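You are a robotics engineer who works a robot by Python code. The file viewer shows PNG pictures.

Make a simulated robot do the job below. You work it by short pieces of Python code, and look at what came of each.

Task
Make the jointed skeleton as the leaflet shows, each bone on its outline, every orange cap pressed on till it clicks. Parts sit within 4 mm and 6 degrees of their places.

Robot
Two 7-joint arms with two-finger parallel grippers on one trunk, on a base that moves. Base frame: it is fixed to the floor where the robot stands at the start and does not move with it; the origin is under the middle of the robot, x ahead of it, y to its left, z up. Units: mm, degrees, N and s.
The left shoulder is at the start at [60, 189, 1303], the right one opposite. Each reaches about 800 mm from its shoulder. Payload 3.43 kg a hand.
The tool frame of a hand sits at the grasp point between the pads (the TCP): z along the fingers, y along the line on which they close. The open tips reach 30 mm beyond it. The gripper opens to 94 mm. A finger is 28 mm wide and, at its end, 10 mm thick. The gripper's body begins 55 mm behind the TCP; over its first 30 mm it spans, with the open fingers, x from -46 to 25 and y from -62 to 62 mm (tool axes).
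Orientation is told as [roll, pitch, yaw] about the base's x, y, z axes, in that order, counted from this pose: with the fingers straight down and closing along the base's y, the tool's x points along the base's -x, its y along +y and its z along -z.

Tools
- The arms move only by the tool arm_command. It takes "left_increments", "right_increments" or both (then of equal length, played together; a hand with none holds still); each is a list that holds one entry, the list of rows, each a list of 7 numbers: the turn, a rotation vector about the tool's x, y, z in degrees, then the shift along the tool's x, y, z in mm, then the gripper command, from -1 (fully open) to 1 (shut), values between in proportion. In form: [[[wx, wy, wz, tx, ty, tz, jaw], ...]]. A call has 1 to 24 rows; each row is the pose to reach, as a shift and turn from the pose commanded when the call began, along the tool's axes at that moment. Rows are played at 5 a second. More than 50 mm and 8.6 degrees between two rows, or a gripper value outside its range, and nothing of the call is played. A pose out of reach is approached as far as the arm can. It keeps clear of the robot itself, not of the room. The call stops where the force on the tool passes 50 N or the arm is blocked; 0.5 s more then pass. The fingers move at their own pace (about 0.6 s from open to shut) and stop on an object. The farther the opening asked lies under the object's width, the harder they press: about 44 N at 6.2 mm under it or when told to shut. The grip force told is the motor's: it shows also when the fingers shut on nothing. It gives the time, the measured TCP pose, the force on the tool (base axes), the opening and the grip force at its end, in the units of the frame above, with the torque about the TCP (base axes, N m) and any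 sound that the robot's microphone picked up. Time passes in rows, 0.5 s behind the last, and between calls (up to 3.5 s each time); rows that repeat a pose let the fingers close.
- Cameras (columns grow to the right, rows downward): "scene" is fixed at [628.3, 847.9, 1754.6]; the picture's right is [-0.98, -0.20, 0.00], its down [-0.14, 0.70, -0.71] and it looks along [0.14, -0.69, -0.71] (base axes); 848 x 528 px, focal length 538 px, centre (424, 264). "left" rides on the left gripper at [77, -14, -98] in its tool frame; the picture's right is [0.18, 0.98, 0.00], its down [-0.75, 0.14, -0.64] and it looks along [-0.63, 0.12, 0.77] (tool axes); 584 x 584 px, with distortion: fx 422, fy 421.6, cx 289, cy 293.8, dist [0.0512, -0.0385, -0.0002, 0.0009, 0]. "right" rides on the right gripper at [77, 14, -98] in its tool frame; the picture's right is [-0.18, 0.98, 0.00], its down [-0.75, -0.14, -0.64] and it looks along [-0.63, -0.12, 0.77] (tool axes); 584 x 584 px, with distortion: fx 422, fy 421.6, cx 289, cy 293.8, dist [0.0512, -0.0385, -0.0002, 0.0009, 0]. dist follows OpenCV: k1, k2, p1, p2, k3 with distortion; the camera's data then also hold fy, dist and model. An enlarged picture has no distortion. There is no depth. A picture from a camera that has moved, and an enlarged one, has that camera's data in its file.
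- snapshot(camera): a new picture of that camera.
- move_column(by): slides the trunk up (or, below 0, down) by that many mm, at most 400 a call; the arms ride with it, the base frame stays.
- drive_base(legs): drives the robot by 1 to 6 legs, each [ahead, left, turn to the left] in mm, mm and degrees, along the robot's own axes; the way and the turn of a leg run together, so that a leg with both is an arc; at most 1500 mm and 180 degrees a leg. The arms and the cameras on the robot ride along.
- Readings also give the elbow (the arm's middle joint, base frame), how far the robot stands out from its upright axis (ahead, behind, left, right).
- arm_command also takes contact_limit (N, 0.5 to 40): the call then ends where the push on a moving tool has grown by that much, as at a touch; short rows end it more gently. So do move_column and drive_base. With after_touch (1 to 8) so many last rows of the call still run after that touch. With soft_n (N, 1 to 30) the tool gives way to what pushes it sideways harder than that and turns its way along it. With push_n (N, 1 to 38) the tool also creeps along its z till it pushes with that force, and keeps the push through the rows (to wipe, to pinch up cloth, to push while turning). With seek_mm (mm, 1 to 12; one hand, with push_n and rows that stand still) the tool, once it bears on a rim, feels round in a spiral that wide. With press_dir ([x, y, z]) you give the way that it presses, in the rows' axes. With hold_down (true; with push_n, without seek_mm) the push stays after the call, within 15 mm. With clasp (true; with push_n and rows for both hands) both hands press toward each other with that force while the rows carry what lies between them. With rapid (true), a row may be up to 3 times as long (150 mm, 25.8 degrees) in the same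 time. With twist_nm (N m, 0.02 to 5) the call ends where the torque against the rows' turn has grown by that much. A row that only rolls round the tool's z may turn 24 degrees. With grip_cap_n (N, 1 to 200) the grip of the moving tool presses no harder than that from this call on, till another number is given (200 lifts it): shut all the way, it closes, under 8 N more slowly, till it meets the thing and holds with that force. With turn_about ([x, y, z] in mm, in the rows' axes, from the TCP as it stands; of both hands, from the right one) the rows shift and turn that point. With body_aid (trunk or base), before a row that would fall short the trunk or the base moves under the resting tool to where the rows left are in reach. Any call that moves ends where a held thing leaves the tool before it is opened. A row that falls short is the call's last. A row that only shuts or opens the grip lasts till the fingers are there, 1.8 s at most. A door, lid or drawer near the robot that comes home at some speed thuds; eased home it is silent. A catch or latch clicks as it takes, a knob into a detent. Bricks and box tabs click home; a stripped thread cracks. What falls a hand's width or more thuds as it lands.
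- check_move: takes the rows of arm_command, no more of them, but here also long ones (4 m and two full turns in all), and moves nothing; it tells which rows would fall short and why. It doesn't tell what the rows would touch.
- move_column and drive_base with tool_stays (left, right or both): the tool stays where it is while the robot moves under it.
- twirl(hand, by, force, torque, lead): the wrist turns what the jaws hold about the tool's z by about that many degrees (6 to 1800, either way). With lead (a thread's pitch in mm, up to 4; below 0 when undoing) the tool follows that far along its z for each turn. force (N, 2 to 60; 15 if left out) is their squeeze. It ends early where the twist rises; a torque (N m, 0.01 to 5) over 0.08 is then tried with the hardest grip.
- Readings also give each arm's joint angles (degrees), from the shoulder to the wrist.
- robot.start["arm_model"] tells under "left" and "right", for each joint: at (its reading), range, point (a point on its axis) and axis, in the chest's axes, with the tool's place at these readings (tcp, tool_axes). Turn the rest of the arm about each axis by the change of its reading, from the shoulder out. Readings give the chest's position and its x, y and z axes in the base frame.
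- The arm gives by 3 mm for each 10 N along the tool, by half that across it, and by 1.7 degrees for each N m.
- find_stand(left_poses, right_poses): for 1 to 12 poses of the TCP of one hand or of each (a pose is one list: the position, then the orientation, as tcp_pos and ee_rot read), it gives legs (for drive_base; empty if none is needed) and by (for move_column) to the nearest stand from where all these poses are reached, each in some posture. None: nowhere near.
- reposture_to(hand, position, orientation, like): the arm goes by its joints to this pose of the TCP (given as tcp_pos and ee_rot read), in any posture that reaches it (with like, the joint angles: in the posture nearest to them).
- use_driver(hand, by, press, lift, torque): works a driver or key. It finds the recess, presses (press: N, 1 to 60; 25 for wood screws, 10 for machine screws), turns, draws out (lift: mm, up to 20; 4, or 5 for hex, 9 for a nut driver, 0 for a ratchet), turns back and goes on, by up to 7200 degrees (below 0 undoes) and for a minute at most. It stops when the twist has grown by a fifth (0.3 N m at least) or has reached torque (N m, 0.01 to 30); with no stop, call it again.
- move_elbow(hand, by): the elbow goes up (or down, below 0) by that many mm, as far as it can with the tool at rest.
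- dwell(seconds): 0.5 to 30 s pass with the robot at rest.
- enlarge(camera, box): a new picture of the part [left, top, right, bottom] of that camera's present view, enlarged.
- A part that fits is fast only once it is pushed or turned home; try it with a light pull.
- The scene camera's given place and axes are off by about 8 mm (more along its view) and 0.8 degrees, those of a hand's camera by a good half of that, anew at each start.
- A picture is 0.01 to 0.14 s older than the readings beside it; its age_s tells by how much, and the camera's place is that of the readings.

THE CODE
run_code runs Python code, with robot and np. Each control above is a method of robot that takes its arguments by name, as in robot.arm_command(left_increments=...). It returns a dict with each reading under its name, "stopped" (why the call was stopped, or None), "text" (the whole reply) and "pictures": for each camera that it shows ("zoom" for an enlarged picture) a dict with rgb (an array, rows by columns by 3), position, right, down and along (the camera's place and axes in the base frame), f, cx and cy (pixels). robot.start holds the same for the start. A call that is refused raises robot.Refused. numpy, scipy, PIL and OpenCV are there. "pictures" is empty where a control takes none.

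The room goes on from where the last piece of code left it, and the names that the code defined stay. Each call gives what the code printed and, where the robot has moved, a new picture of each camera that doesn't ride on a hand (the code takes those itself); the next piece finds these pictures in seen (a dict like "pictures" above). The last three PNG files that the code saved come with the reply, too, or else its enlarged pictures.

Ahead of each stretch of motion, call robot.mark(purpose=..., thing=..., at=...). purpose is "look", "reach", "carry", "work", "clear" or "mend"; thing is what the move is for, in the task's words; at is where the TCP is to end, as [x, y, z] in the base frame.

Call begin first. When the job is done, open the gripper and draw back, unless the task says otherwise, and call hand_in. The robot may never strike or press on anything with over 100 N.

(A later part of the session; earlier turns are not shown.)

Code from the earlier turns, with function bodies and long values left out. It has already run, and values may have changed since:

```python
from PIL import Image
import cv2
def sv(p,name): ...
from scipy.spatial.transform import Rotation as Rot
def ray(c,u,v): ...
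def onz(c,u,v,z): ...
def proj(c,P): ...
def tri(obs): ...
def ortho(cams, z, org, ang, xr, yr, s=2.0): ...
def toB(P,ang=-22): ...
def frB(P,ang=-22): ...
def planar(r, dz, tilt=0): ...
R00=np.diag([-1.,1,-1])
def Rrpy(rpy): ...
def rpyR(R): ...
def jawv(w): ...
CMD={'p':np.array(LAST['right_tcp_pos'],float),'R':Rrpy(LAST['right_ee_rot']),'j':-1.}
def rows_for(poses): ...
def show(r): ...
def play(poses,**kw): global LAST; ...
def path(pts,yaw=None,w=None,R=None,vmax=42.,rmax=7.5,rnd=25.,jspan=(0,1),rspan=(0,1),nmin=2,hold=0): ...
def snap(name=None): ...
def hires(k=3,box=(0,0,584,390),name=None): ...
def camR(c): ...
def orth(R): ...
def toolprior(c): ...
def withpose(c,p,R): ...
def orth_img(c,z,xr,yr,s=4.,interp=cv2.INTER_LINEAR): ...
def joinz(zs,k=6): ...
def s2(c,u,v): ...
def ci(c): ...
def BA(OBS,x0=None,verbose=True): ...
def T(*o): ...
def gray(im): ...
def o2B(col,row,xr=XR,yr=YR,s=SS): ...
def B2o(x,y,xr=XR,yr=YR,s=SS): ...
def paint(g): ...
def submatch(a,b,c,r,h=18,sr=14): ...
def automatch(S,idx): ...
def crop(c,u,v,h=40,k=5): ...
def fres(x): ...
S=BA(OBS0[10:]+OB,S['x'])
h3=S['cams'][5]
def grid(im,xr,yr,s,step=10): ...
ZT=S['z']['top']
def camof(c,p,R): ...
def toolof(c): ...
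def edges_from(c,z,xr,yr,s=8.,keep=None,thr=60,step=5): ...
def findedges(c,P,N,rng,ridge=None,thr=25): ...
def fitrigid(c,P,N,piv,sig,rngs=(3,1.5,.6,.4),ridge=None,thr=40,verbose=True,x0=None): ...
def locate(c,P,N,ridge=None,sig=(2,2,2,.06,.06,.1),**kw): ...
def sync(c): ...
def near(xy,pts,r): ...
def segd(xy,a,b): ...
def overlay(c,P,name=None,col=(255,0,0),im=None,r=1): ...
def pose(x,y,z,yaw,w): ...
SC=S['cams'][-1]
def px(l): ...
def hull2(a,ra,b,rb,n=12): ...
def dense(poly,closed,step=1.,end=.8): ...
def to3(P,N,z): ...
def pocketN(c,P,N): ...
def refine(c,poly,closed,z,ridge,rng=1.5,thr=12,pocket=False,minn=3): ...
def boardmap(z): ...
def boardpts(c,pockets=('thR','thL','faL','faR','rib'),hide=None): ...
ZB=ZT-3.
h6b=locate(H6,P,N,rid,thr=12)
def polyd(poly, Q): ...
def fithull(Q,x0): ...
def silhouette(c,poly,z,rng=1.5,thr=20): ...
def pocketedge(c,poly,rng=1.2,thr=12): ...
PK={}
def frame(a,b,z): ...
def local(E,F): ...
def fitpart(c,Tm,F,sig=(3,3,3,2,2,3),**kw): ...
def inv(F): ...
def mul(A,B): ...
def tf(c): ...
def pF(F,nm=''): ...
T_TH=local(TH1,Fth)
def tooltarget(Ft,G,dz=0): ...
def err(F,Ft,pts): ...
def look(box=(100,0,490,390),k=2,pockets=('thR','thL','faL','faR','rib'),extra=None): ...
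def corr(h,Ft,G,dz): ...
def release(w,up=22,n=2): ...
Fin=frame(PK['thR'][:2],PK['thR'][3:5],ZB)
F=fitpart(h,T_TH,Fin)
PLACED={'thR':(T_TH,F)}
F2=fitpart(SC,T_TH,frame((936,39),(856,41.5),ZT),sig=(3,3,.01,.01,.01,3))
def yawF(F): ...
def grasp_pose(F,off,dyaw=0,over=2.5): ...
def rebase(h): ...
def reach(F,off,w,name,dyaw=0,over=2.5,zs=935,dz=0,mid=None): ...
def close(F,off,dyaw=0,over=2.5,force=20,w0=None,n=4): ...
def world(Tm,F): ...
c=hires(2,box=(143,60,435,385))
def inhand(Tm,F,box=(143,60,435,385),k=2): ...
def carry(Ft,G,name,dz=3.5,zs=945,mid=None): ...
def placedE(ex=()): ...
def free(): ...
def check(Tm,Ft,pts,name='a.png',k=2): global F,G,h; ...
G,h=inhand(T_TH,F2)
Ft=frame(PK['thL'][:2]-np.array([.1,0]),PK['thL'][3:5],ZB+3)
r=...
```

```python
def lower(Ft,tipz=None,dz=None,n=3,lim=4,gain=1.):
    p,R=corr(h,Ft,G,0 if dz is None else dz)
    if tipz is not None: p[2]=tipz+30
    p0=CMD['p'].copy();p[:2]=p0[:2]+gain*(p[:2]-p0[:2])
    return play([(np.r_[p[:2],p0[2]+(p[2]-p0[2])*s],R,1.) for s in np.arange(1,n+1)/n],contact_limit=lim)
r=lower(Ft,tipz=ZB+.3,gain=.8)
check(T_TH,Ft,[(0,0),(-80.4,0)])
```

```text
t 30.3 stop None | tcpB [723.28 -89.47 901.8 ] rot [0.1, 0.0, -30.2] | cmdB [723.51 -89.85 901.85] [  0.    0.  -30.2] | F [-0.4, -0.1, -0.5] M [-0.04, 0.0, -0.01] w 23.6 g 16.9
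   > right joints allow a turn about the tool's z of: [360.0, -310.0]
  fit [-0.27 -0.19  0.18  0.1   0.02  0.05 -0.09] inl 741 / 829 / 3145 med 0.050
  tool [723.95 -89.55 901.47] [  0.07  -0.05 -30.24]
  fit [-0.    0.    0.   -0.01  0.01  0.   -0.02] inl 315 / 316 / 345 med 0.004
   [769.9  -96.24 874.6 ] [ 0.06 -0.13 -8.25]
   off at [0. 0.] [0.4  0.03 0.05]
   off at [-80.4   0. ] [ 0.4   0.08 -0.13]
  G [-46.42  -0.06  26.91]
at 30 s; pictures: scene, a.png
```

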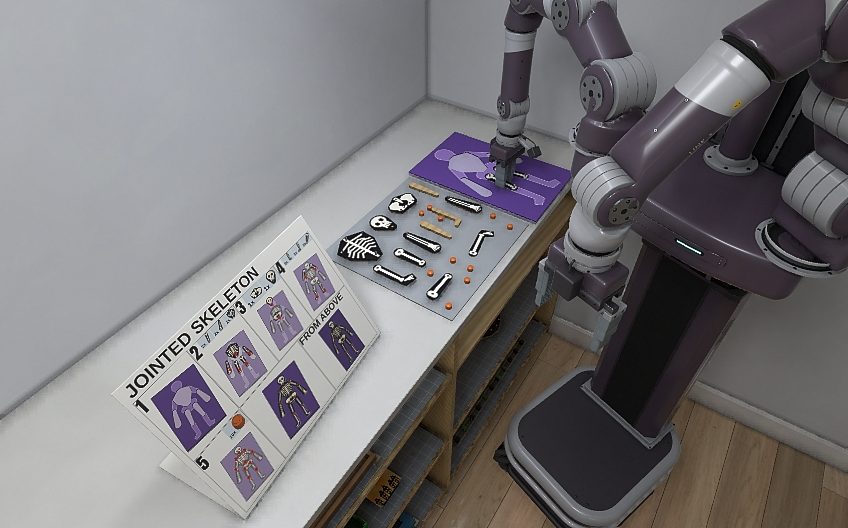

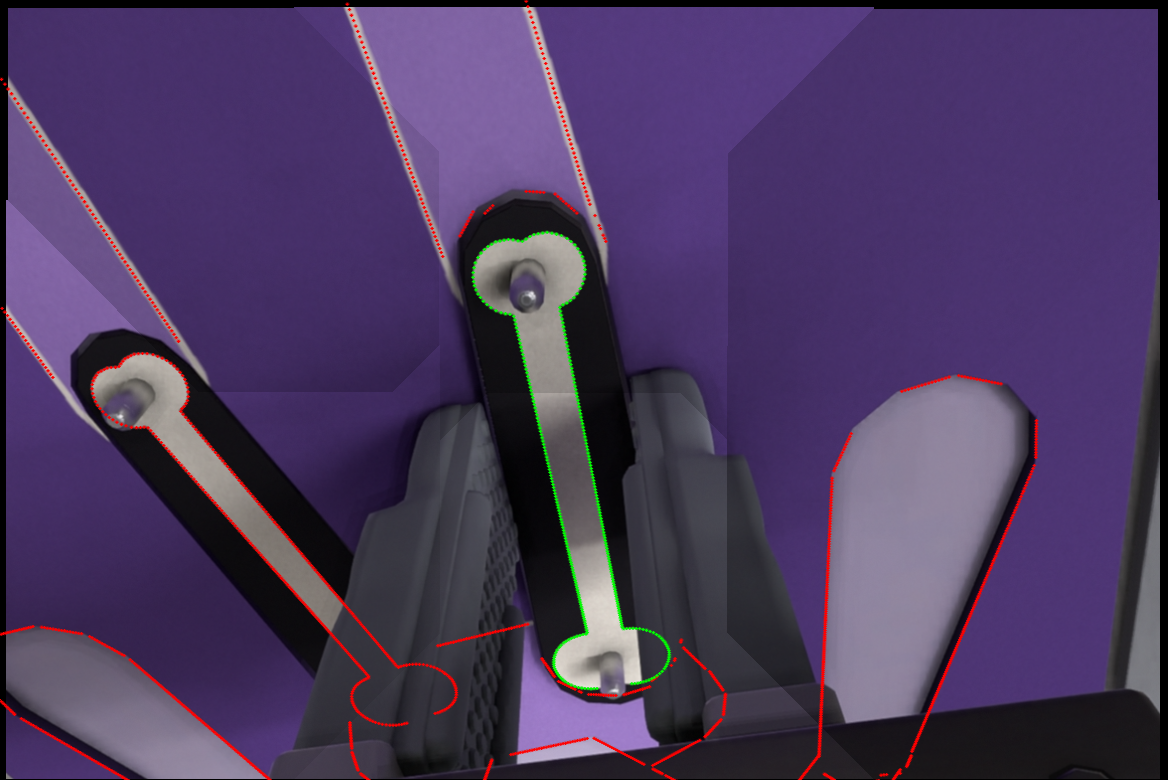

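```python
def after(key,Tm,Ft,pts,dz=-3,name='a.png'):
    global h
    h,P=look(box=(0,0,584,390),k=2,pockets=[k for k in free() if k!=key],extra=placedE())
    Fin=(Ft[0],Ft[1]+[0,0,dz]);F=fitpart(h,Tm,Fin);pF(F);err(F,Fin,pts);PLACED[key]=(Tm,F)
    overlay(h,world(Tm,F)[0],name,(0,255,0));rebase(h)
robot.mark(purpose='clear',thing='second thigh bone',at=list(CMD['p']+[0,0,25]))
r=release(38,25,3)
after('thL',T_TH,Ft,[(0,0),(-80.4,0)])
h2=S['cams'][1];h1=S['cams'][0]
x=np.array([826,225,10,746,225.5,17])
for _ in range(3): x=fithull(silhouette(h2,hull2(x[:2],x[2],x[3:5],x[5]),ZT,rng=2.5 if _==0 else 1),x)
xFA=x;FA1=frame(x[:2],x[3:5],ZT)
E=edges_from(h2,ZT,(722,842),(203,248),keep=lambda xy:(polyd(hull2(x[:2],x[2],x[3:5],x[5]),xy)<-1.2)&(xy[:,0]<x[0]-4))
T_FA=local(E,FA1);print(len(E[0]))
FA2=fitpart(SC,T_FA,frame((814,48),(734,44),ZT),sig=(3,3,.01,.01,.01,3),rngs=(4,3,1.5,.6,.4));pF(FA2)
im=overlay(h2,E[0]);im=overlay(h2,to3(*dense(hull2(x[:2],x[2],x[3:5],x[5]),True)[:2],ZT)[0],None,(0,255,0),im)
Image.fromarray(np.hstack([im[300:950,850:1200],overlay(h6b,world(T_FA,FA2)[0])[220:870,1402:]])).save('b.png')
```

```text
t 32.3 stop None | tcpB [724.53 -89.61 927.1 ] rot [0.0, 0.1, -30.2] | cmdB [723.51 -89.85 926.85] [  0.    0.  -30.2] | F [-0.5, 0.4, 0.1] M [0.03, 0.01, -0.01] w 38.6 g 0.1
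   > right joints allow a turn about the tool's z of: [360.0, -310.0]
  fit [-0.17 -0.07  0.38  0.01  0.05  0.03 -0.06] inl 928 / 1008 / 3055 med 0.045
  tool [724.39 -89.33 926.58] [  0.01   0.06 -30.28]
  fit [ 0.63  0.11 -0.25 -0.07 -0.07 -0.07 -0.03] inl 345 / 345 / 345 med 0.004
   [770.04 -95.98 871.37] [-0.03 -0.1  -8.28]
   off at [0. 0.] [ 0.53  0.29 -0.18]
   off at [-80.4   0. ] [ 0.55  0.38 -0.32]
  hull [829.14 225.4    9.99 746.55 226.95  17.26] len 82.61 ang -1.08 med 0.014 363
  hull [829.34 225.41   9.96 746.53 226.96  17.26] len 82.82 ang -1.07 med 0.013 351
  hull [829.34 225.41   9.96 746.53 226.96  17.26] len 82.83 ang -1.07 med 0.013 351
560
  fit [ 2.13  0.18 -0.    0.    0.    0.11  0.  ] inl 553 / 560 / 560 med 0.050
   [815.9   49.06 874.55] [0.   0.   2.97]
at 32 s; pictures: scene, a.png, b.png
```

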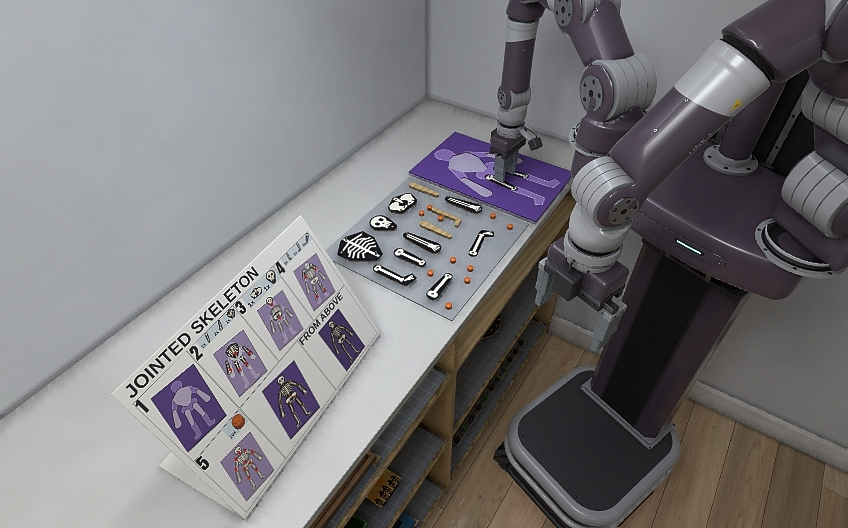

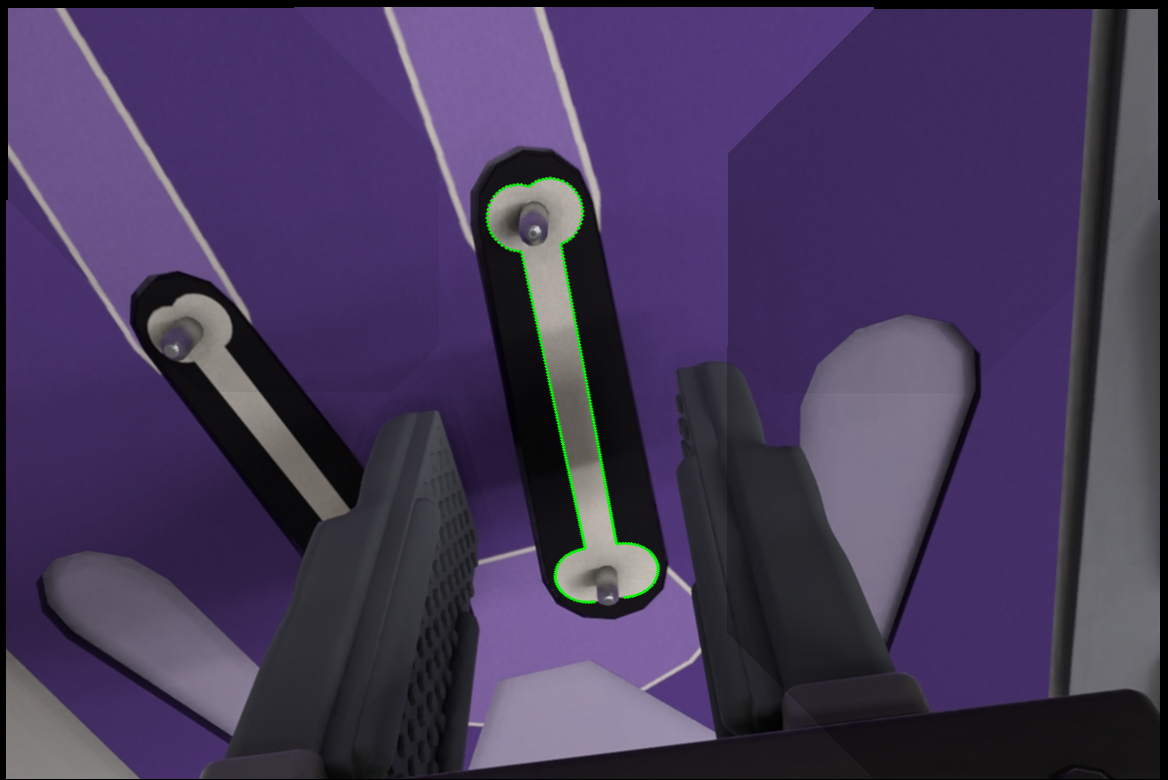

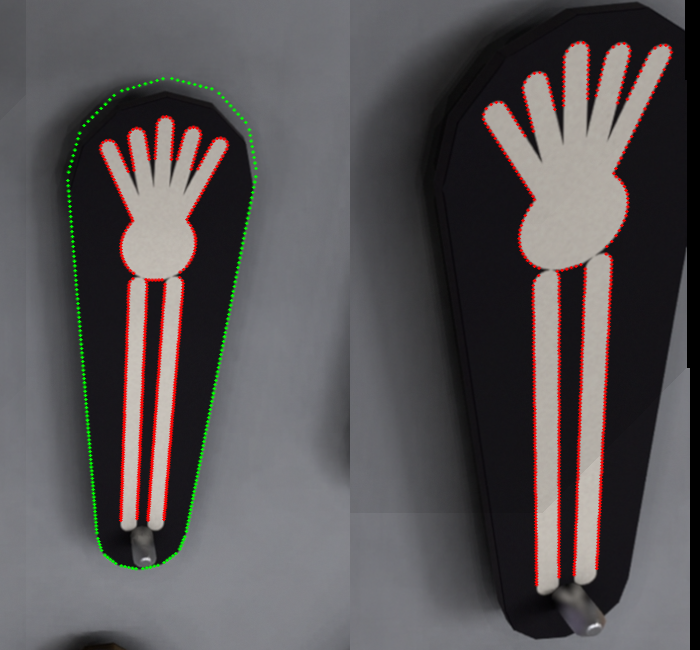

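```python
x=np.array([829.2,225.4,10,749.1,226.9,17])
for _ in range(2): x=fithull(silhouette(h2,hull2(x[:2],x[2],x[3:5],x[5]),ZT,rng=.8,thr=12),x)
xFA=x;FA1=frame(x[:2],x[3:5],ZT);T_FA=local(E,FA1)
FA2=fitpart(SC,T_FA,FA2,sig=(3,3,.01,.01,.01,3));pF(FA2)
xr,yr=(722,848),(203,248)
def drawB(im,poly,xr,yr,s,col=(0,255,0)):
    im=im.copy()
    for q in dense(poly,True,1.5,.1)[0]: cv2.circle(im,tuple(np.round(B2o(*q,xr,yr,s)).astype(int)),1,col,-1)
    return im
Image.fromarray(np.hstack([drawB(cv2.convertScaleAbs(orth_img(c,ZT,xr,yr,8)[0],alpha=1.6),hull2(x[:2],x[2],x[3:5],x[5]),xr,yr,8) for c in (h2,h1,h3,SC)])).save('a.png')
```

```text
hull [829.34 225.41   9.96 749.54 226.92  16.99] len 79.81 ang -1.08 med 0.012 380
  hull [829.34 225.41   9.96 749.54 226.92  16.99] len 79.81 ang -1.08 med 0.012 371
  fit [ 0.    0.   -0.    0.    0.   -0.01  0.  ] inl 553 / 560 / 560 med 0.050
   [815.9   49.05 874.55] [0.   0.   2.96]
at 32 s; pictures: a.png
```

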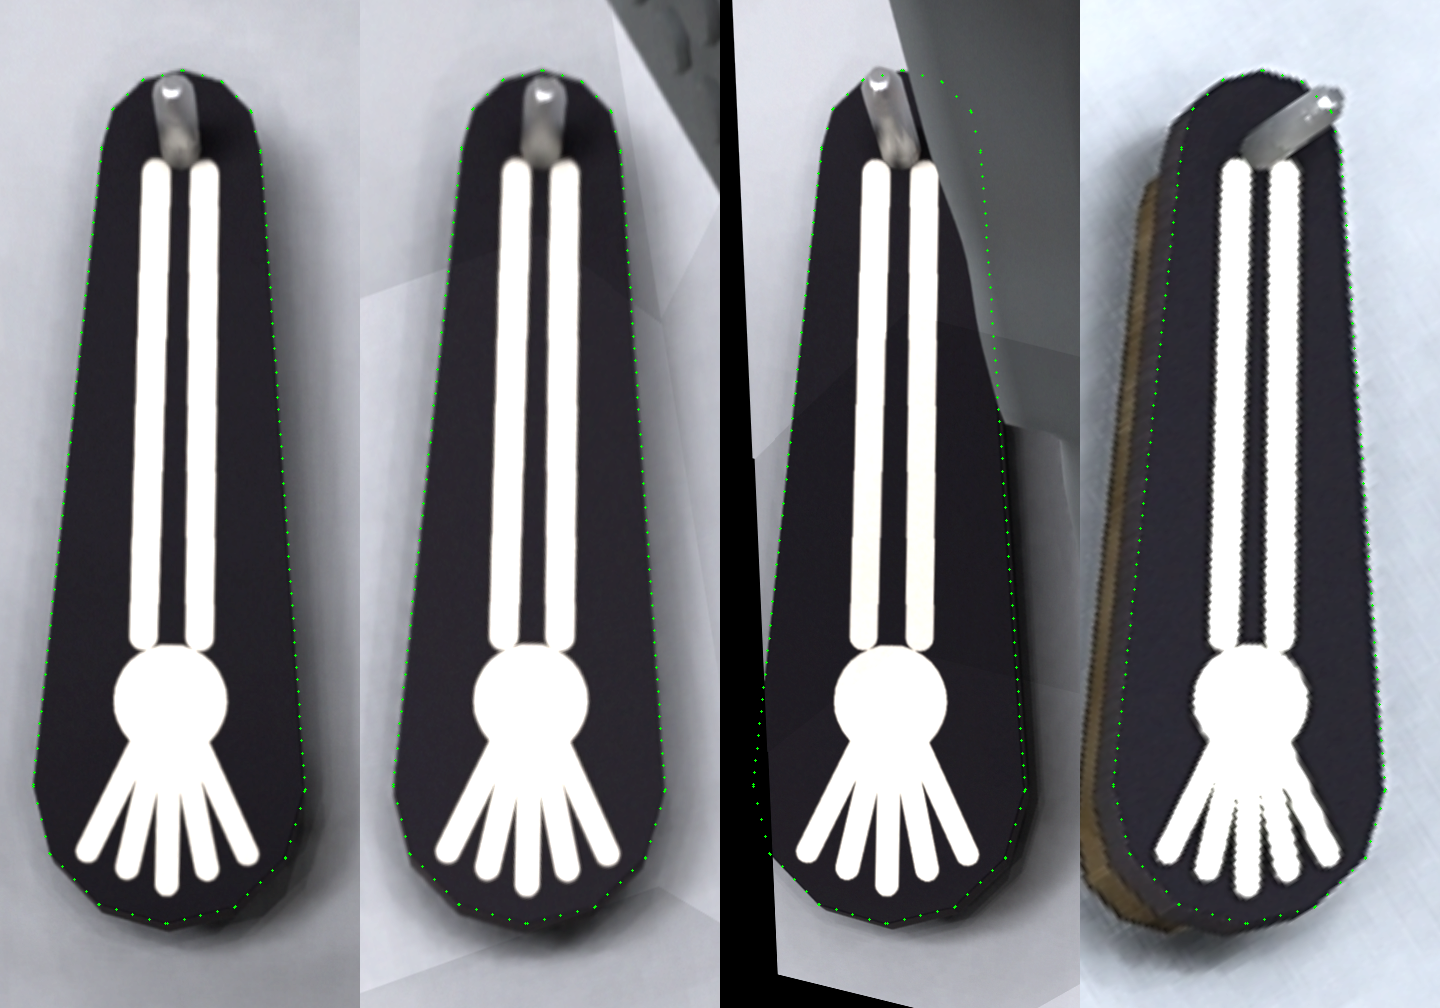

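```python
r=reach(FA2,(-38,0),42,'first forearm',over=2.4)
c=hires(2,box=(143,0,435,385));h=locate(c,*world(T_FA,FA2));overlay(h,world(T_FA,FA2)[0],'a.png');print(toB(grasp_pose(FA2,(-38,0),over=2.4)[0]))
```

```text
t 34.6 stop None | tcpB [777.19  45.66 902.2 ] rot [-0.1, 0.2, -19.2] | cmdB [777.95  47.09 902.15] [  0.     0.   -19.04] | F [-0.4, 0.0, 0.4] M [0.0, -0.02, -0.02] w 42.5 g 0.1
   > right joints allow a turn about the tool's z of: [340.0, -320.0]
  fit [-0.09 -0.48 -0.19 -0.    0.    0.01  0.02] inl 560 / 560 / 560 med 0.007
  tool [778.23  46.   902.09] [ -0.12   0.21 -19.19]
[777.95  47.09 902.15]
at 35 s; pictures: scene, a.png
```

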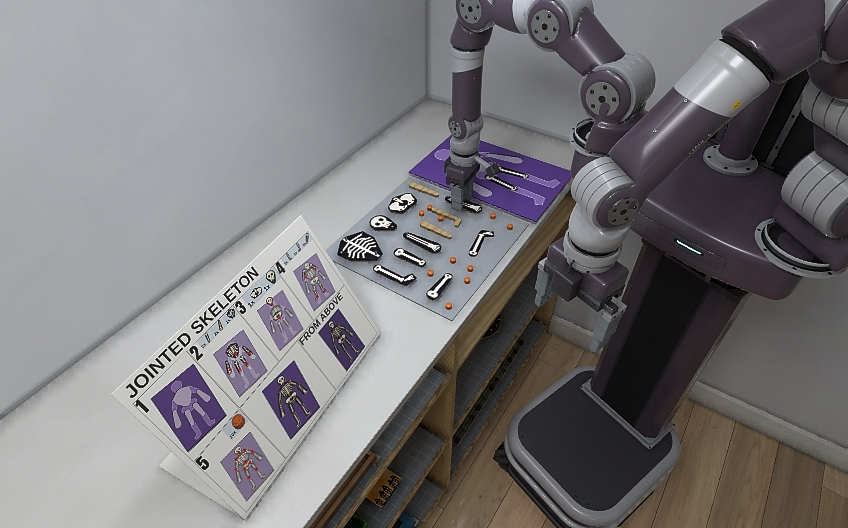

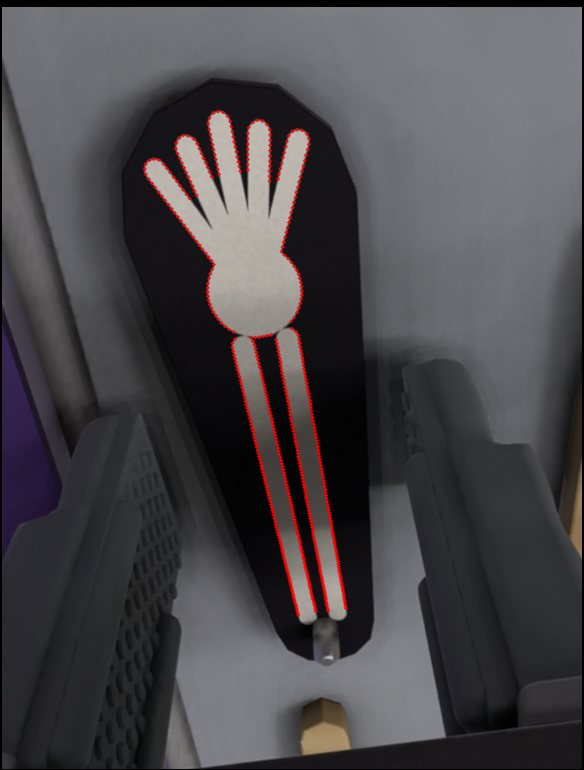

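```python
def pocketF(k,L):
    a,b=PK[k][:2],PK[k][3:5];d=(a-b)/np.linalg.norm(a-b);m=(a+b)/2;return frame(m+d*L/2,b,ZB+3)
rebase(h)
r=close(FA2,(-38,0),over=2.4,w0=37)
G,h=inhand(T_FA,FA2,box=(143,0,435,385))
Ft=pocketF('faR',79.8)
if 25<r['right_gripper_width']<32:
    r=carry(Ft,G,'first forearm')
    check(T_FA,Ft,[(0,0),(-80,0)])
```

```text
t 36.5 stop None | tcpB [776.07  46.83 902.3 ] rot [-0.1, 0.2, -18.7] | cmdB [777.95  47.09 902.15] [  0.     0.   -19.04] | F [0.4, 0.3, 0.1] M [0.0, 0.01, 0.0] w 28.0 g 17.0
   > right joints allow a turn about the tool's z of: [340.0, -320.0]
  fit [-0.44 -0.08  0.16 -0.26  0.21  0.14  0.02] inl 560 / 560 / 560 med 0.007
  tool [777.19  47.1  902.4 ] [  0.23   0.1  -18.86]
  G [-38.81  -0.28  27.77] [-0.23 -0.1  -0.18]
t 39.7 stop None | tcpB [ 781.71 -199.92  905.7 ] rot [-0.3, -0.1, -9.0] | cmdB [ 782.83 -201.56  905.9 ] [ 0.    0.   -9.23] | F [0.0, -0.7, -0.3] M [0.02, 0.02, -0.01] w 28.0 g 16.9
   > right joints allow a turn about the tool's z of: [220.0, -110.0]
  fit [-0.32  0.41 -0.61 -0.02 -0.03 -0.04 -0.01] inl 612 / 716 / 3264 med 0.035
  tool [ 782.61 -200.19  906.13] [-0.28 -0.03 -8.98]
  fit [ 0.01  0.01 -0.05 -0.25  0.09  0.12  0.02] inl 560 / 560 / 560 med 0.006
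   [ 820.51 -191.73  878.29] [-0.76 -0.09 12.96]
   off at [0. 0.] [-0.16  1.42  3.74]
   off at [-80.   0.] [-0.04  0.92  3.61]
  G [-38.82  -0.16  27.86]
at 40 s; pictures: scene, a.png
```

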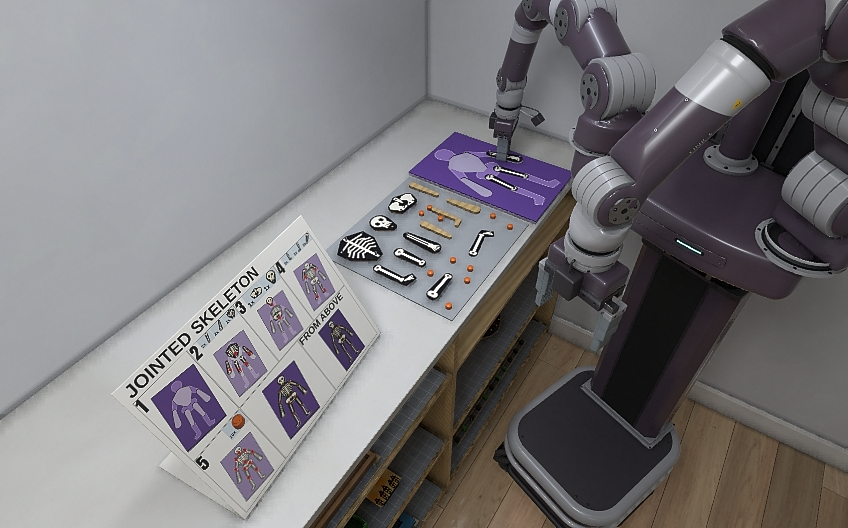

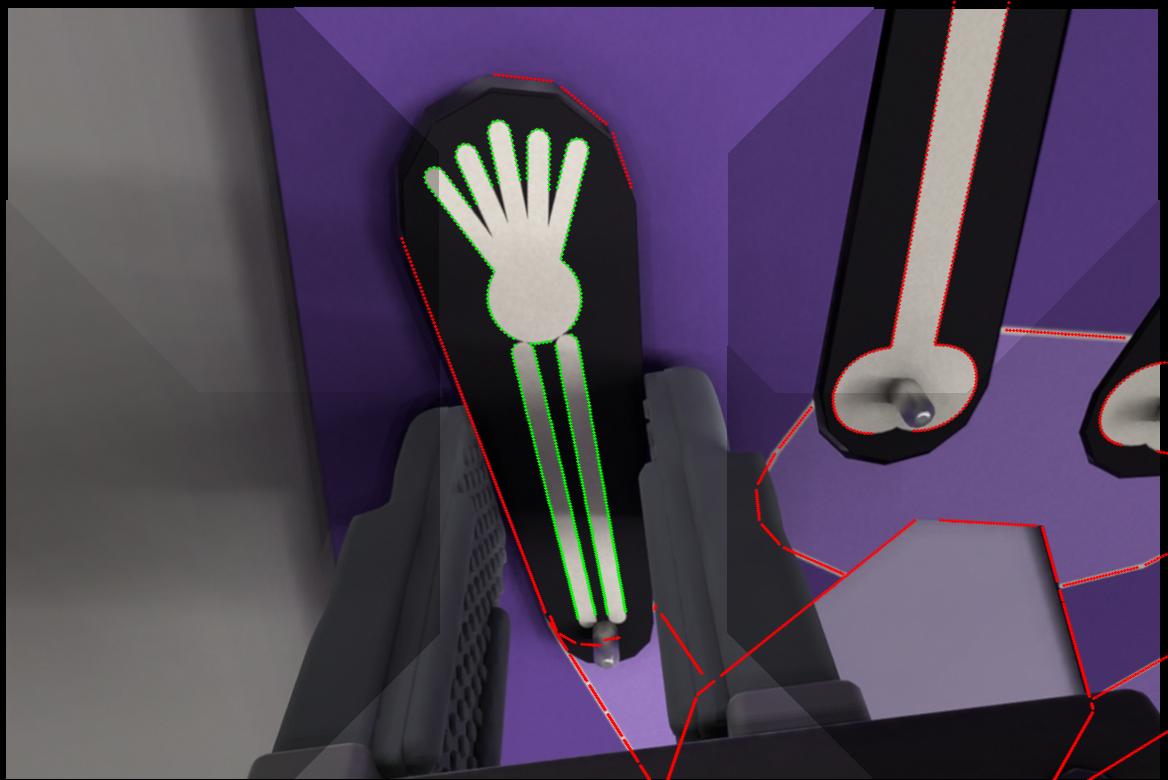

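```python
r=lower(Ft,dz=.6,gain=.8)
check(T_FA,Ft,[(0,0),(-80,0)])
```

```text
t 40.6 stop None | tcpB [ 782.17 -201.57  902.6 ] rot [-0.2, 0.0, -9.0] | cmdB [ 782.79 -201.42  903.05] [ 0.    0.   -9.35] | F [-0.2, -0.2, -0.3] M [-0.01, 0.03, 0.0] w 28.0 g 17.0
   > right joints allow a turn about the tool's z of: [220.0, -110.0]
  fit [-0.57  0.22 -0.39 -0.01  0.08  0.04  0.  ] inl 562 / 635 / 3249 med 0.024
  tool [ 783.48 -201.25  902.73] [-0.21 -0.09 -9.  ]
  fit [ 0.   -0.   -0.01 -0.05  0.01 -0.    0.02] inl 560 / 560 / 560 med 0.006
   [ 821.41 -192.77  874.93] [-0.75 -0.14 12.94]
   off at [0. 0.] [0.74 0.38 0.37]
   off at [-80.   0.] [ 0.85 -0.09  0.17]
  G [-38.82  -0.17  27.87]
at 41 s; pictures: scene, a.png
```

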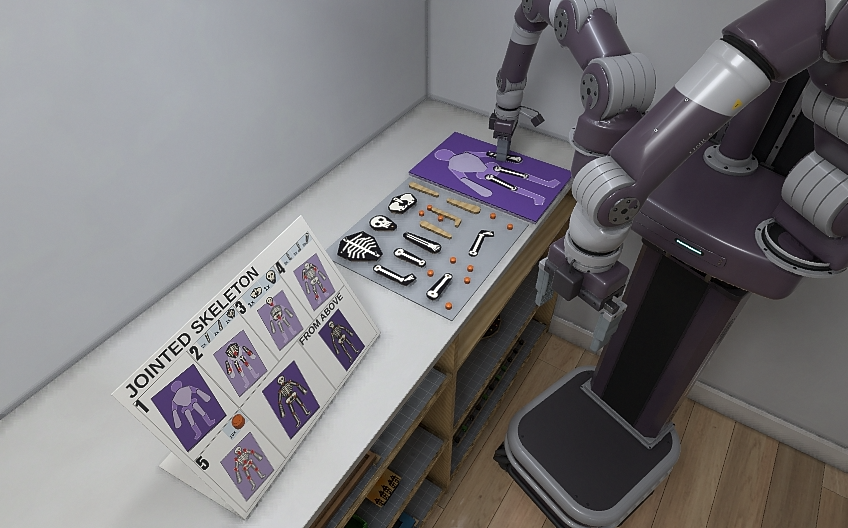

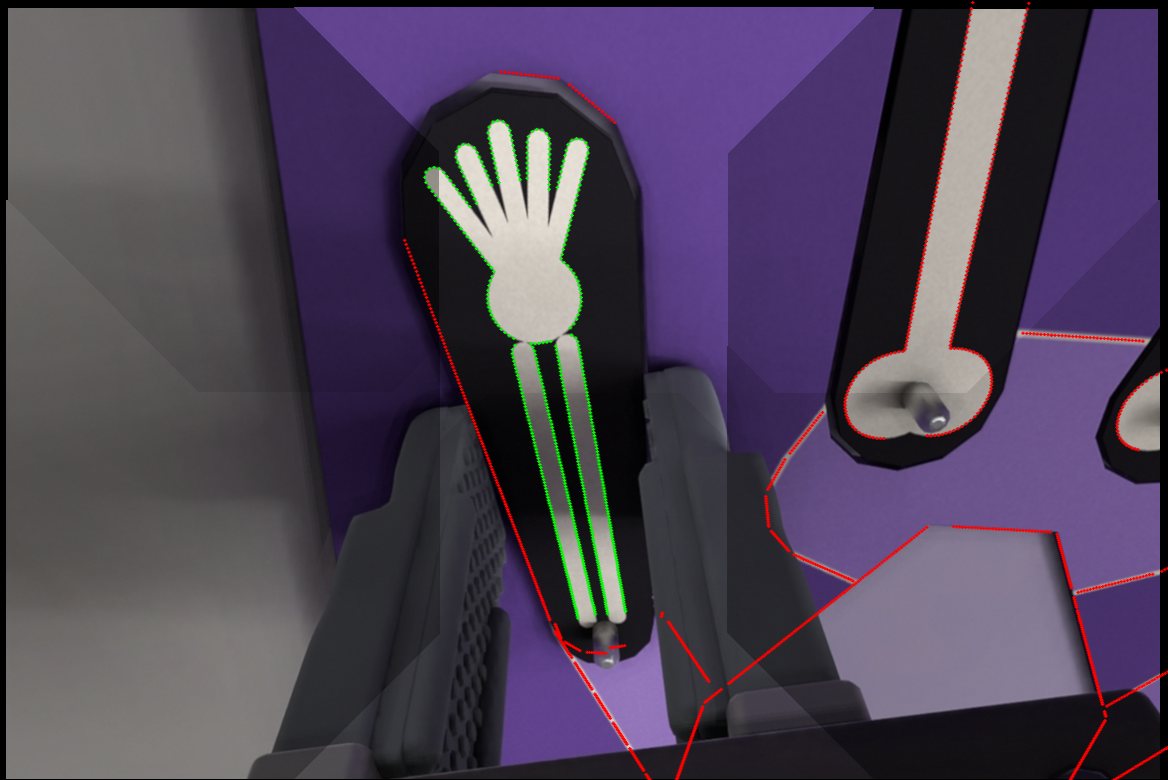

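```python
r=lower(Ft,tipz=ZB+.5,n=2,gain=.9)
check(T_FA,Ft,[(0,0),(-80,0)])
```

```text
t 41.2 stop None | tcpB [ 783.2  -201.48  903.  ] rot [-0.2, 0.0, -9.5] | cmdB [ 782.9  -201.7   902.05] [ 0.    0.   -9.35] | F [-0.1, -0.6, 0.9] M [0.01, 0.0, -0.01] w 28.0 g 17.5
   > right joints allow a turn about the tool's z of: [220.0, -110.0]
  fit [ 0.11 -0.26  0.08  0.    0.06  0.02  0.  ] inl 567 / 616 / 3249 med 0.019
  tool [ 782.73 -201.59  902.7 ] [-0.18 -0.06 -9.54]
  fit [-0.   -0.    0.   -0.01 -0.    0.    0.02] inl 560 / 560 / 560 med 0.006
   [ 820.72 -193.45  874.87] [-0.73 -0.12 12.4 ]
   off at [0. 0.] [ 0.06 -0.29  0.32]
   off at [-80.   0.] [ 0.   -0.04  0.15]
  G [-38.82  -0.16  27.86]
at 41 s; pictures: scene, a.png
```

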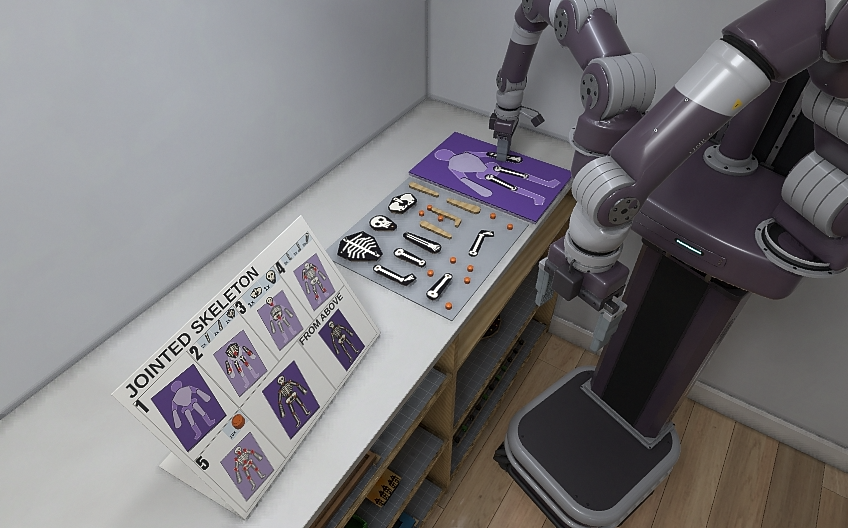

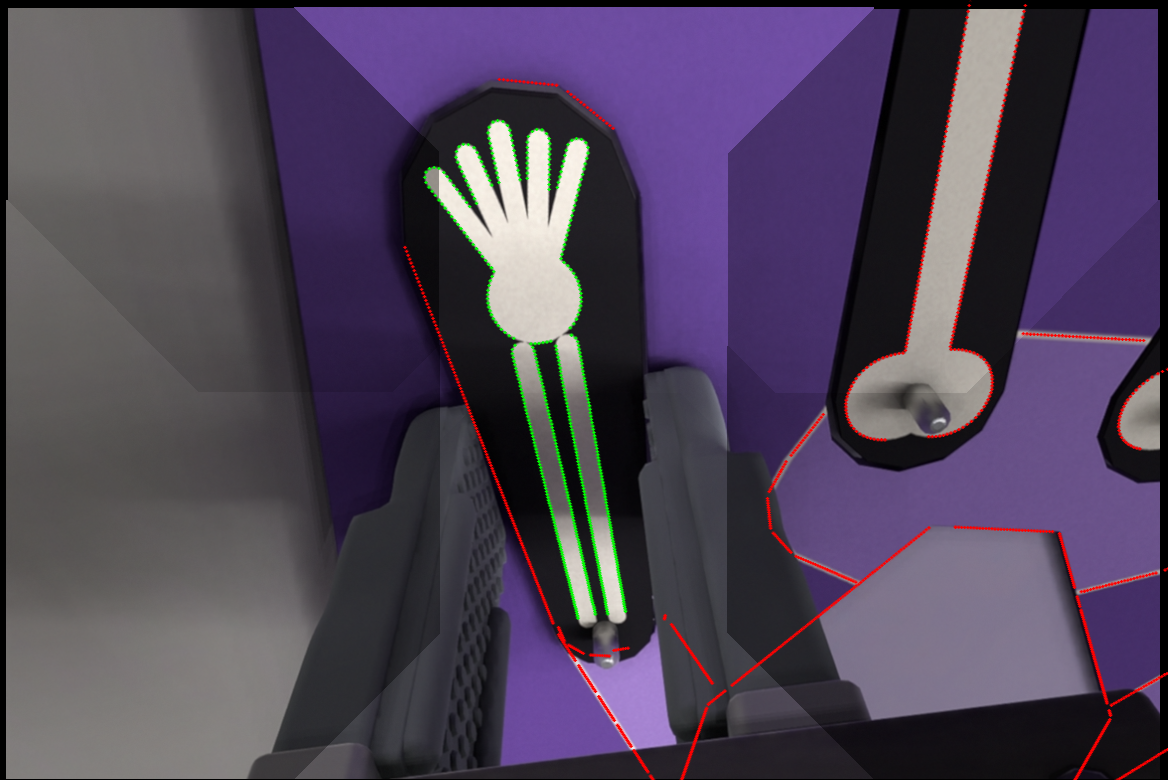

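```python
robot.mark(purpose='clear',thing='first forearm',at=list(CMD['p']+[0,0,28]))
r=release(42,28,3)
after('faR',T_FA,Ft,[(0,0),(-80,0)])
```

```text
t 43.3 stop None | tcpB [ 782.06 -202.91  930.8 ] rot [-0.2, 0.0, -9.5] | cmdB [ 782.9  -201.7   930.05] [ 0.    0.   -9.35] | F [0.1, 0.1, -0.6] M [-0.03, 0.03, 0.01] w 42.1 g 0.1
   > right joints allow a turn about the tool's z of: [220.0, -110.0]
  fit [-0.34 -0.55  0.13 -0.02  0.01  0.01 -0.01] inl 743 / 773 / 2956 med 0.019
  tool [ 782.42 -202.1   930.21] [-0.2  -0.01 -9.53]
  fit [-0.15 -0.18 -0.06 -0.25  0.01 -0.16  0.  ] inl 560 / 560 / 560 med 0.006
   [ 820.62 -193.51  871.52] [-0.25 -0.03 12.43]
   off at [0. 0.] [-0.04 -0.35 -0.03]
   off at [-80.   0.] [-0.09 -0.13 -0.08]
at 43 s; pictures: scene, a.png
```

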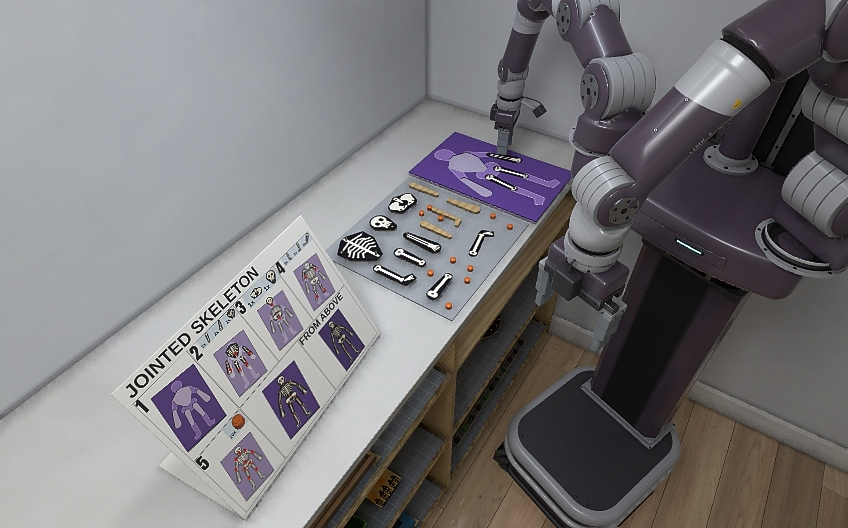

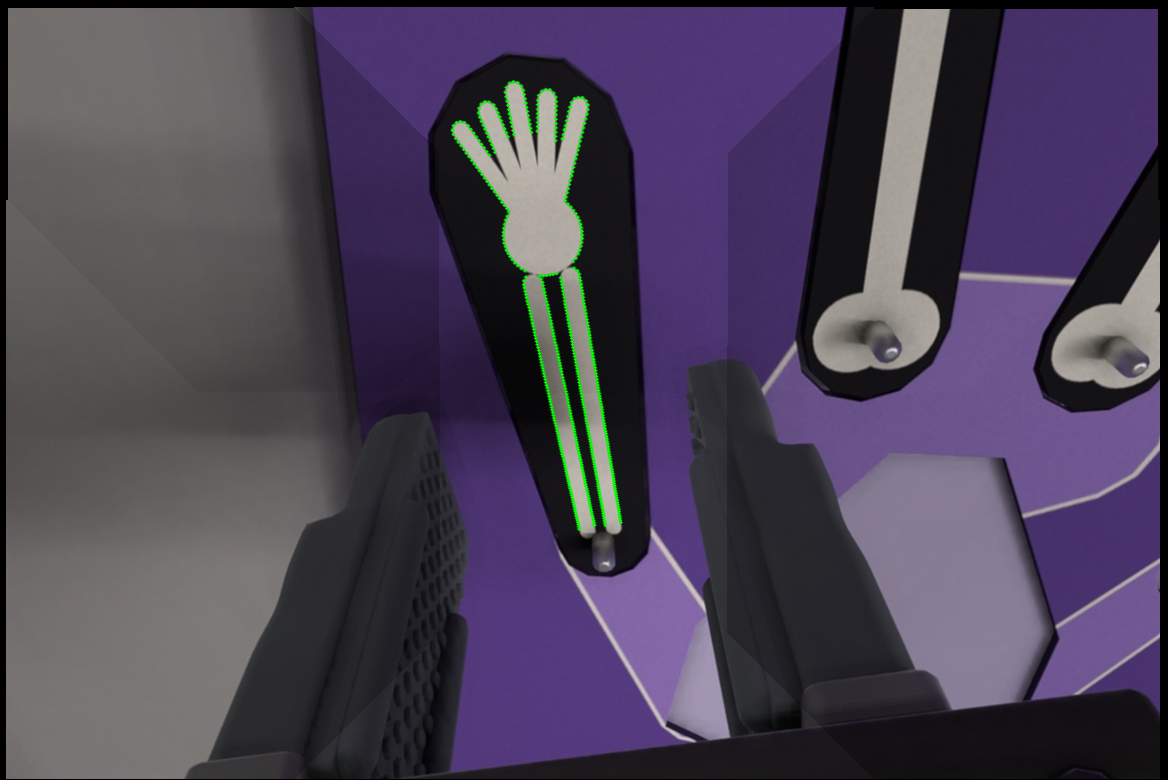

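```python
r=reach(FA1,(-38,0),42,'second forearm',over=2.5,mid=frB((785,-150,938)),zs=938)
c=hires(2,box=(0,0,584,390));h=locate(c,*world(T_FA,FA1));overlay(h,world(T_FA,FA1)[0],'a.png');print(toB(grasp_pose(FA1,(-38,0),over=2.5)[0]));HFA=h
```

```text
t 47.2 stop None | tcpB [791.39 227.53 899.8 ] rot [0.0, 0.1, -23.1] | cmdB [791.34 226.13 902.05] [  0.     0.   -23.08] | F [-0.2, -0.1, -0.1] M [0.01, 0.01, 0.01] w 42.1 g 0.0
   > right joints allow a turn about the tool's z of: [150.0, -200.0]
  fit [ 0.2   0.63 -0.47  0.    0.    0.09  0.02] inl 560 / 560 / 560 med 0.006
  tool [791.56 226.74 901.37] [ -0.06   0.12 -23.2 ]
[791.34 226.13 902.05]
at 47 s; pictures: scene, a.png
```

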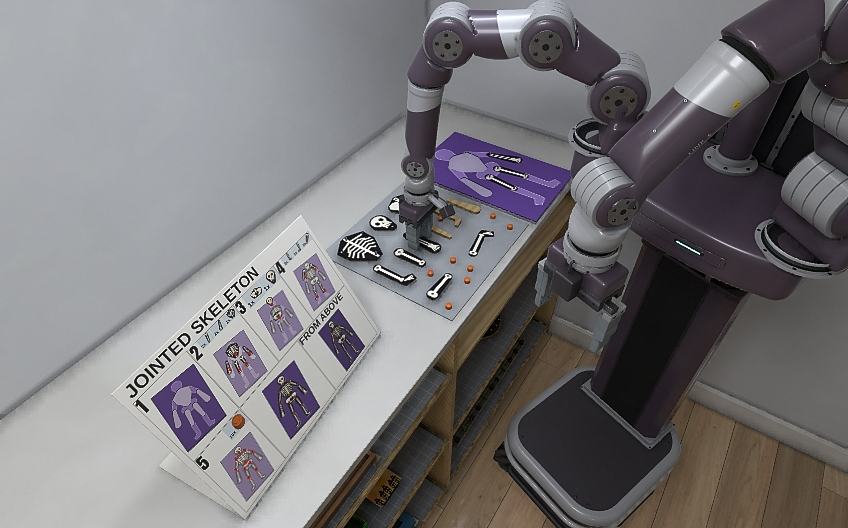

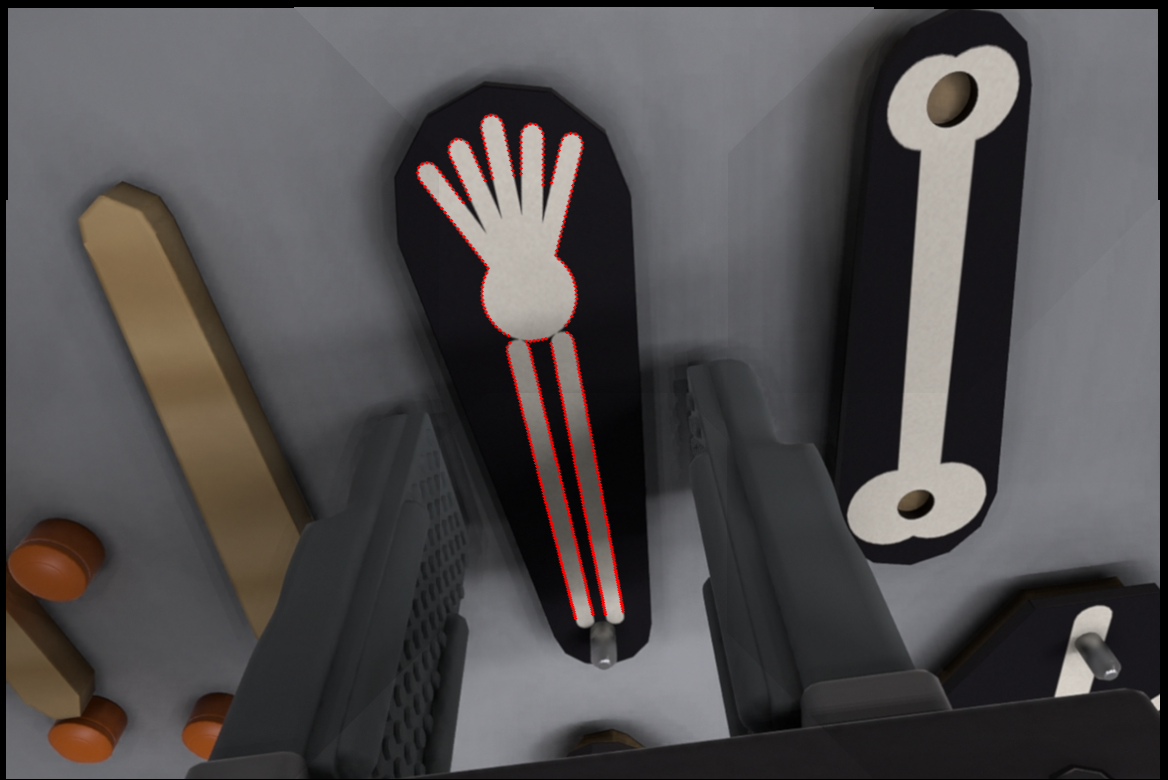

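```python
rebase(h)
r=close(FA1,(-38,0),over=2.6,w0=37)
G,h=inhand(T_FA,FA1,box=(143,0,435,385))
Ft=pocketF('faL',79.8)
if 25<r['right_gripper_width']<32:
    r=carry(Ft,G,'second forearm',dz=3)
    check(T_FA,Ft,[(0,0),(-80,0)])
    if abs(F[1][2]-Ft[1][2]-3)<1.5 and np.linalg.norm((F[1]-Ft[1])[:2])<3:
        r=lower(Ft,dz=.5,gain=.85)
        check(T_FA,Ft,[(0,0),(-80,0)])
```

```text
t 49.1 stop None | tcpB [791.97 225.82 901.2 ] rot [0.0, 0.1, -23.1] | cmdB [791.34 226.13 901.95] [  0.     0.   -23.08] | F [0.1, 0.2, 0.0] M [-0.03, 0.01, 0.03] w 27.8 g 17.9
   > right joints allow a turn about the tool's z of: [150.0, -200.0]
  fit [ 0.59 -0.31 -0.22 -0.5   0.57  0.37  0.02] inl 560 / 560 / 560 med 0.008
  tool [791.16 225.8  901.26] [  0.66  -0.18 -23.46]
  G [-38.1    0.28  26.83] [-0.66  0.18  0.38]
t 51.8 stop None | tcpB [785.97 -41.49 904.5 ] rot [0.1, -0.3, -37.2] | cmdB [786.35 -39.87 904.26] [  0.     0.   -37.13] | F [0.5, 0.0, 0.4] M [0.0, 0.0, 0.01] w 27.8 g 17.2
   > right joints allow a turn about the tool's z of: [180.0, -180.0]
  fit [-0.12 -0.63  0.41  0.04 -0.05  0.01 -0.02] inl 635 / 718 / 3446 med 0.024
  tool [786.49 -41.38 904.71] [  0.08  -0.18 -37.16]
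  fit [ 0.04 -0.04 -0.09 -0.49  0.43 -0.01  0.02] inl 560 / 560 / 560 med 0.006
   [823.48 -51.09 877.87] [ -1.23   0.05 -14.79]
   off at [0. 0.] [ 0.12 -1.82  3.31]
   off at [-80.   0.] [ 0.14 -1.76  3.38]
  G [-38.15   0.26  26.96]
t 52.7 stop None | tcpB [784.74 -40.05 901.6 ] rot [0.1, -0.3, -37.2] | cmdB [786.24 -40.32 901.86] [  0.     0.   -37.12] | F [-0.6, 0.2, -0.2] M [0.05, -0.02, -0.01] w 27.8 g 17.3
   > right joints allow a turn about the tool's z of: [180.0, -180.0]
  fit [-0.6  -0.12  0.57  0.05 -0.09  0.05 -0.01] inl 599 / 692 / 3446 med 0.022
  tool [785.94 -39.72 901.54] [  0.07  -0.21 -37.15]
  fit [-0.   -0.01 -0.02 -0.12  0.09  0.    0.02] inl 560 / 560 / 560 med 0.006
   [822.94 -49.44 874.7 ] [ -1.39   0.02 -14.78]
   off at [0. 0.] [-0.42 -0.17  0.15]
   off at [-80.   0.] [-0.41 -0.13  0.18]
  G [-38.15   0.25  26.98]
at 53 s; pictures: scene, a.png
```

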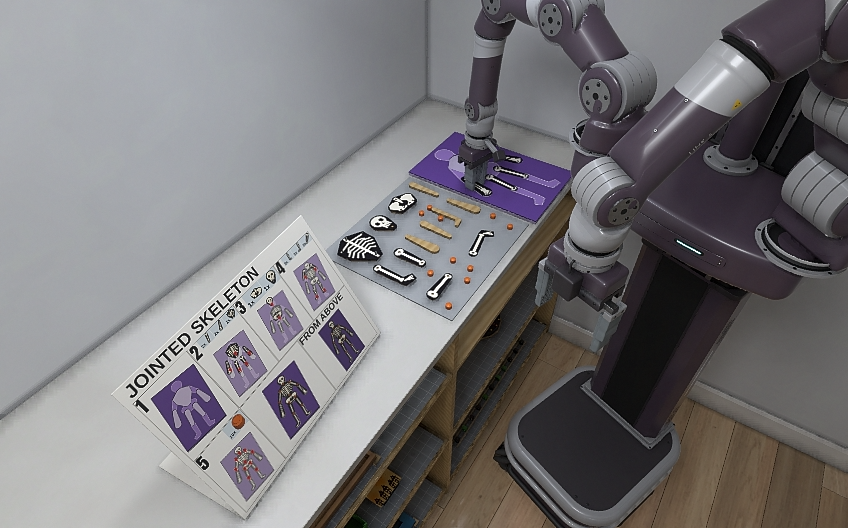

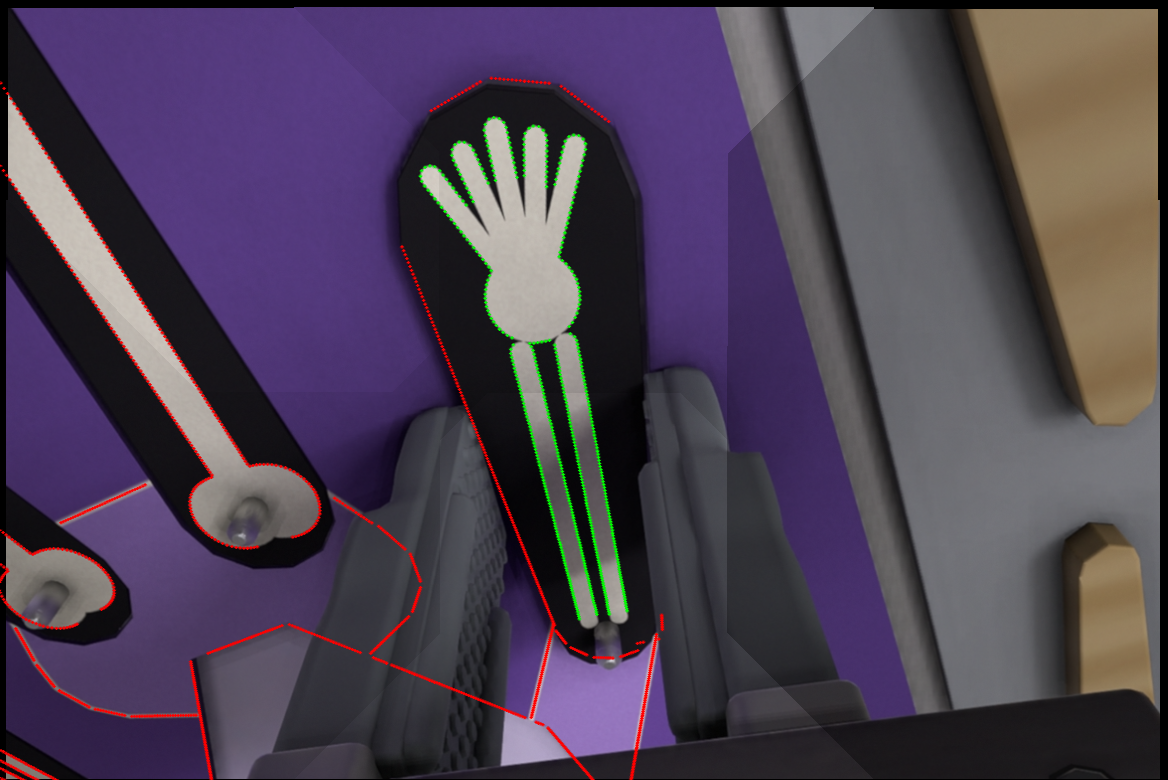

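```python
robot.mark(purpose='clear',thing='second forearm',at=list(CMD['p']+[0,0,28]))
r=release(44,28,3)
after('faL',T_FA,Ft,[(0,0),(-80,0)])
xr,yr=(825,965),(260,380)
Image.fromarray(np.hstack([grid(cv2.convertScaleAbs(orth_img(c,ZT,xr,yr,6,cv2.INTER_CUBIC)[0],alpha=1.1,beta=15),xr,yr,6) for c in (h1,SC)])).save('b.png')
```

```text
t 54.7 stop None | tcpB [784.74 -40.05 930.8 ] rot [0.1, -0.2, -37.2] | cmdB [786.24 -40.32 929.86] [  0.     0.   -37.12] | F [0.9, -0.4, -0.4] M [-0.01, 0.0, 0.02] w 44.0 g 0.1
   > right joints allow a turn about the tool's z of: [180.0, -160.0]
  fit [-1.42 -0.04  0.94  0.08  0.03 -0.04 -0.04] inl 990 / 1058 / 3219 med 0.023
  tool [785.75 -39.43 929.82] [  0.08  -0.18 -37.12]
  fit [-0.35 -0.37 -0.34 -0.2   0.1  -0.01  0.  ] inl 560 / 560 / 560 med 0.006
   [823.17 -49.75 871.25] [ -0.22  -0.04 -14.76]
   off at [0. 0.] [-0.19 -0.48 -0.3 ]
   off at [-80.   0.] [-0.18 -0.47 -0.37]
at 55 s; pictures: scene, a.png, b.png
```

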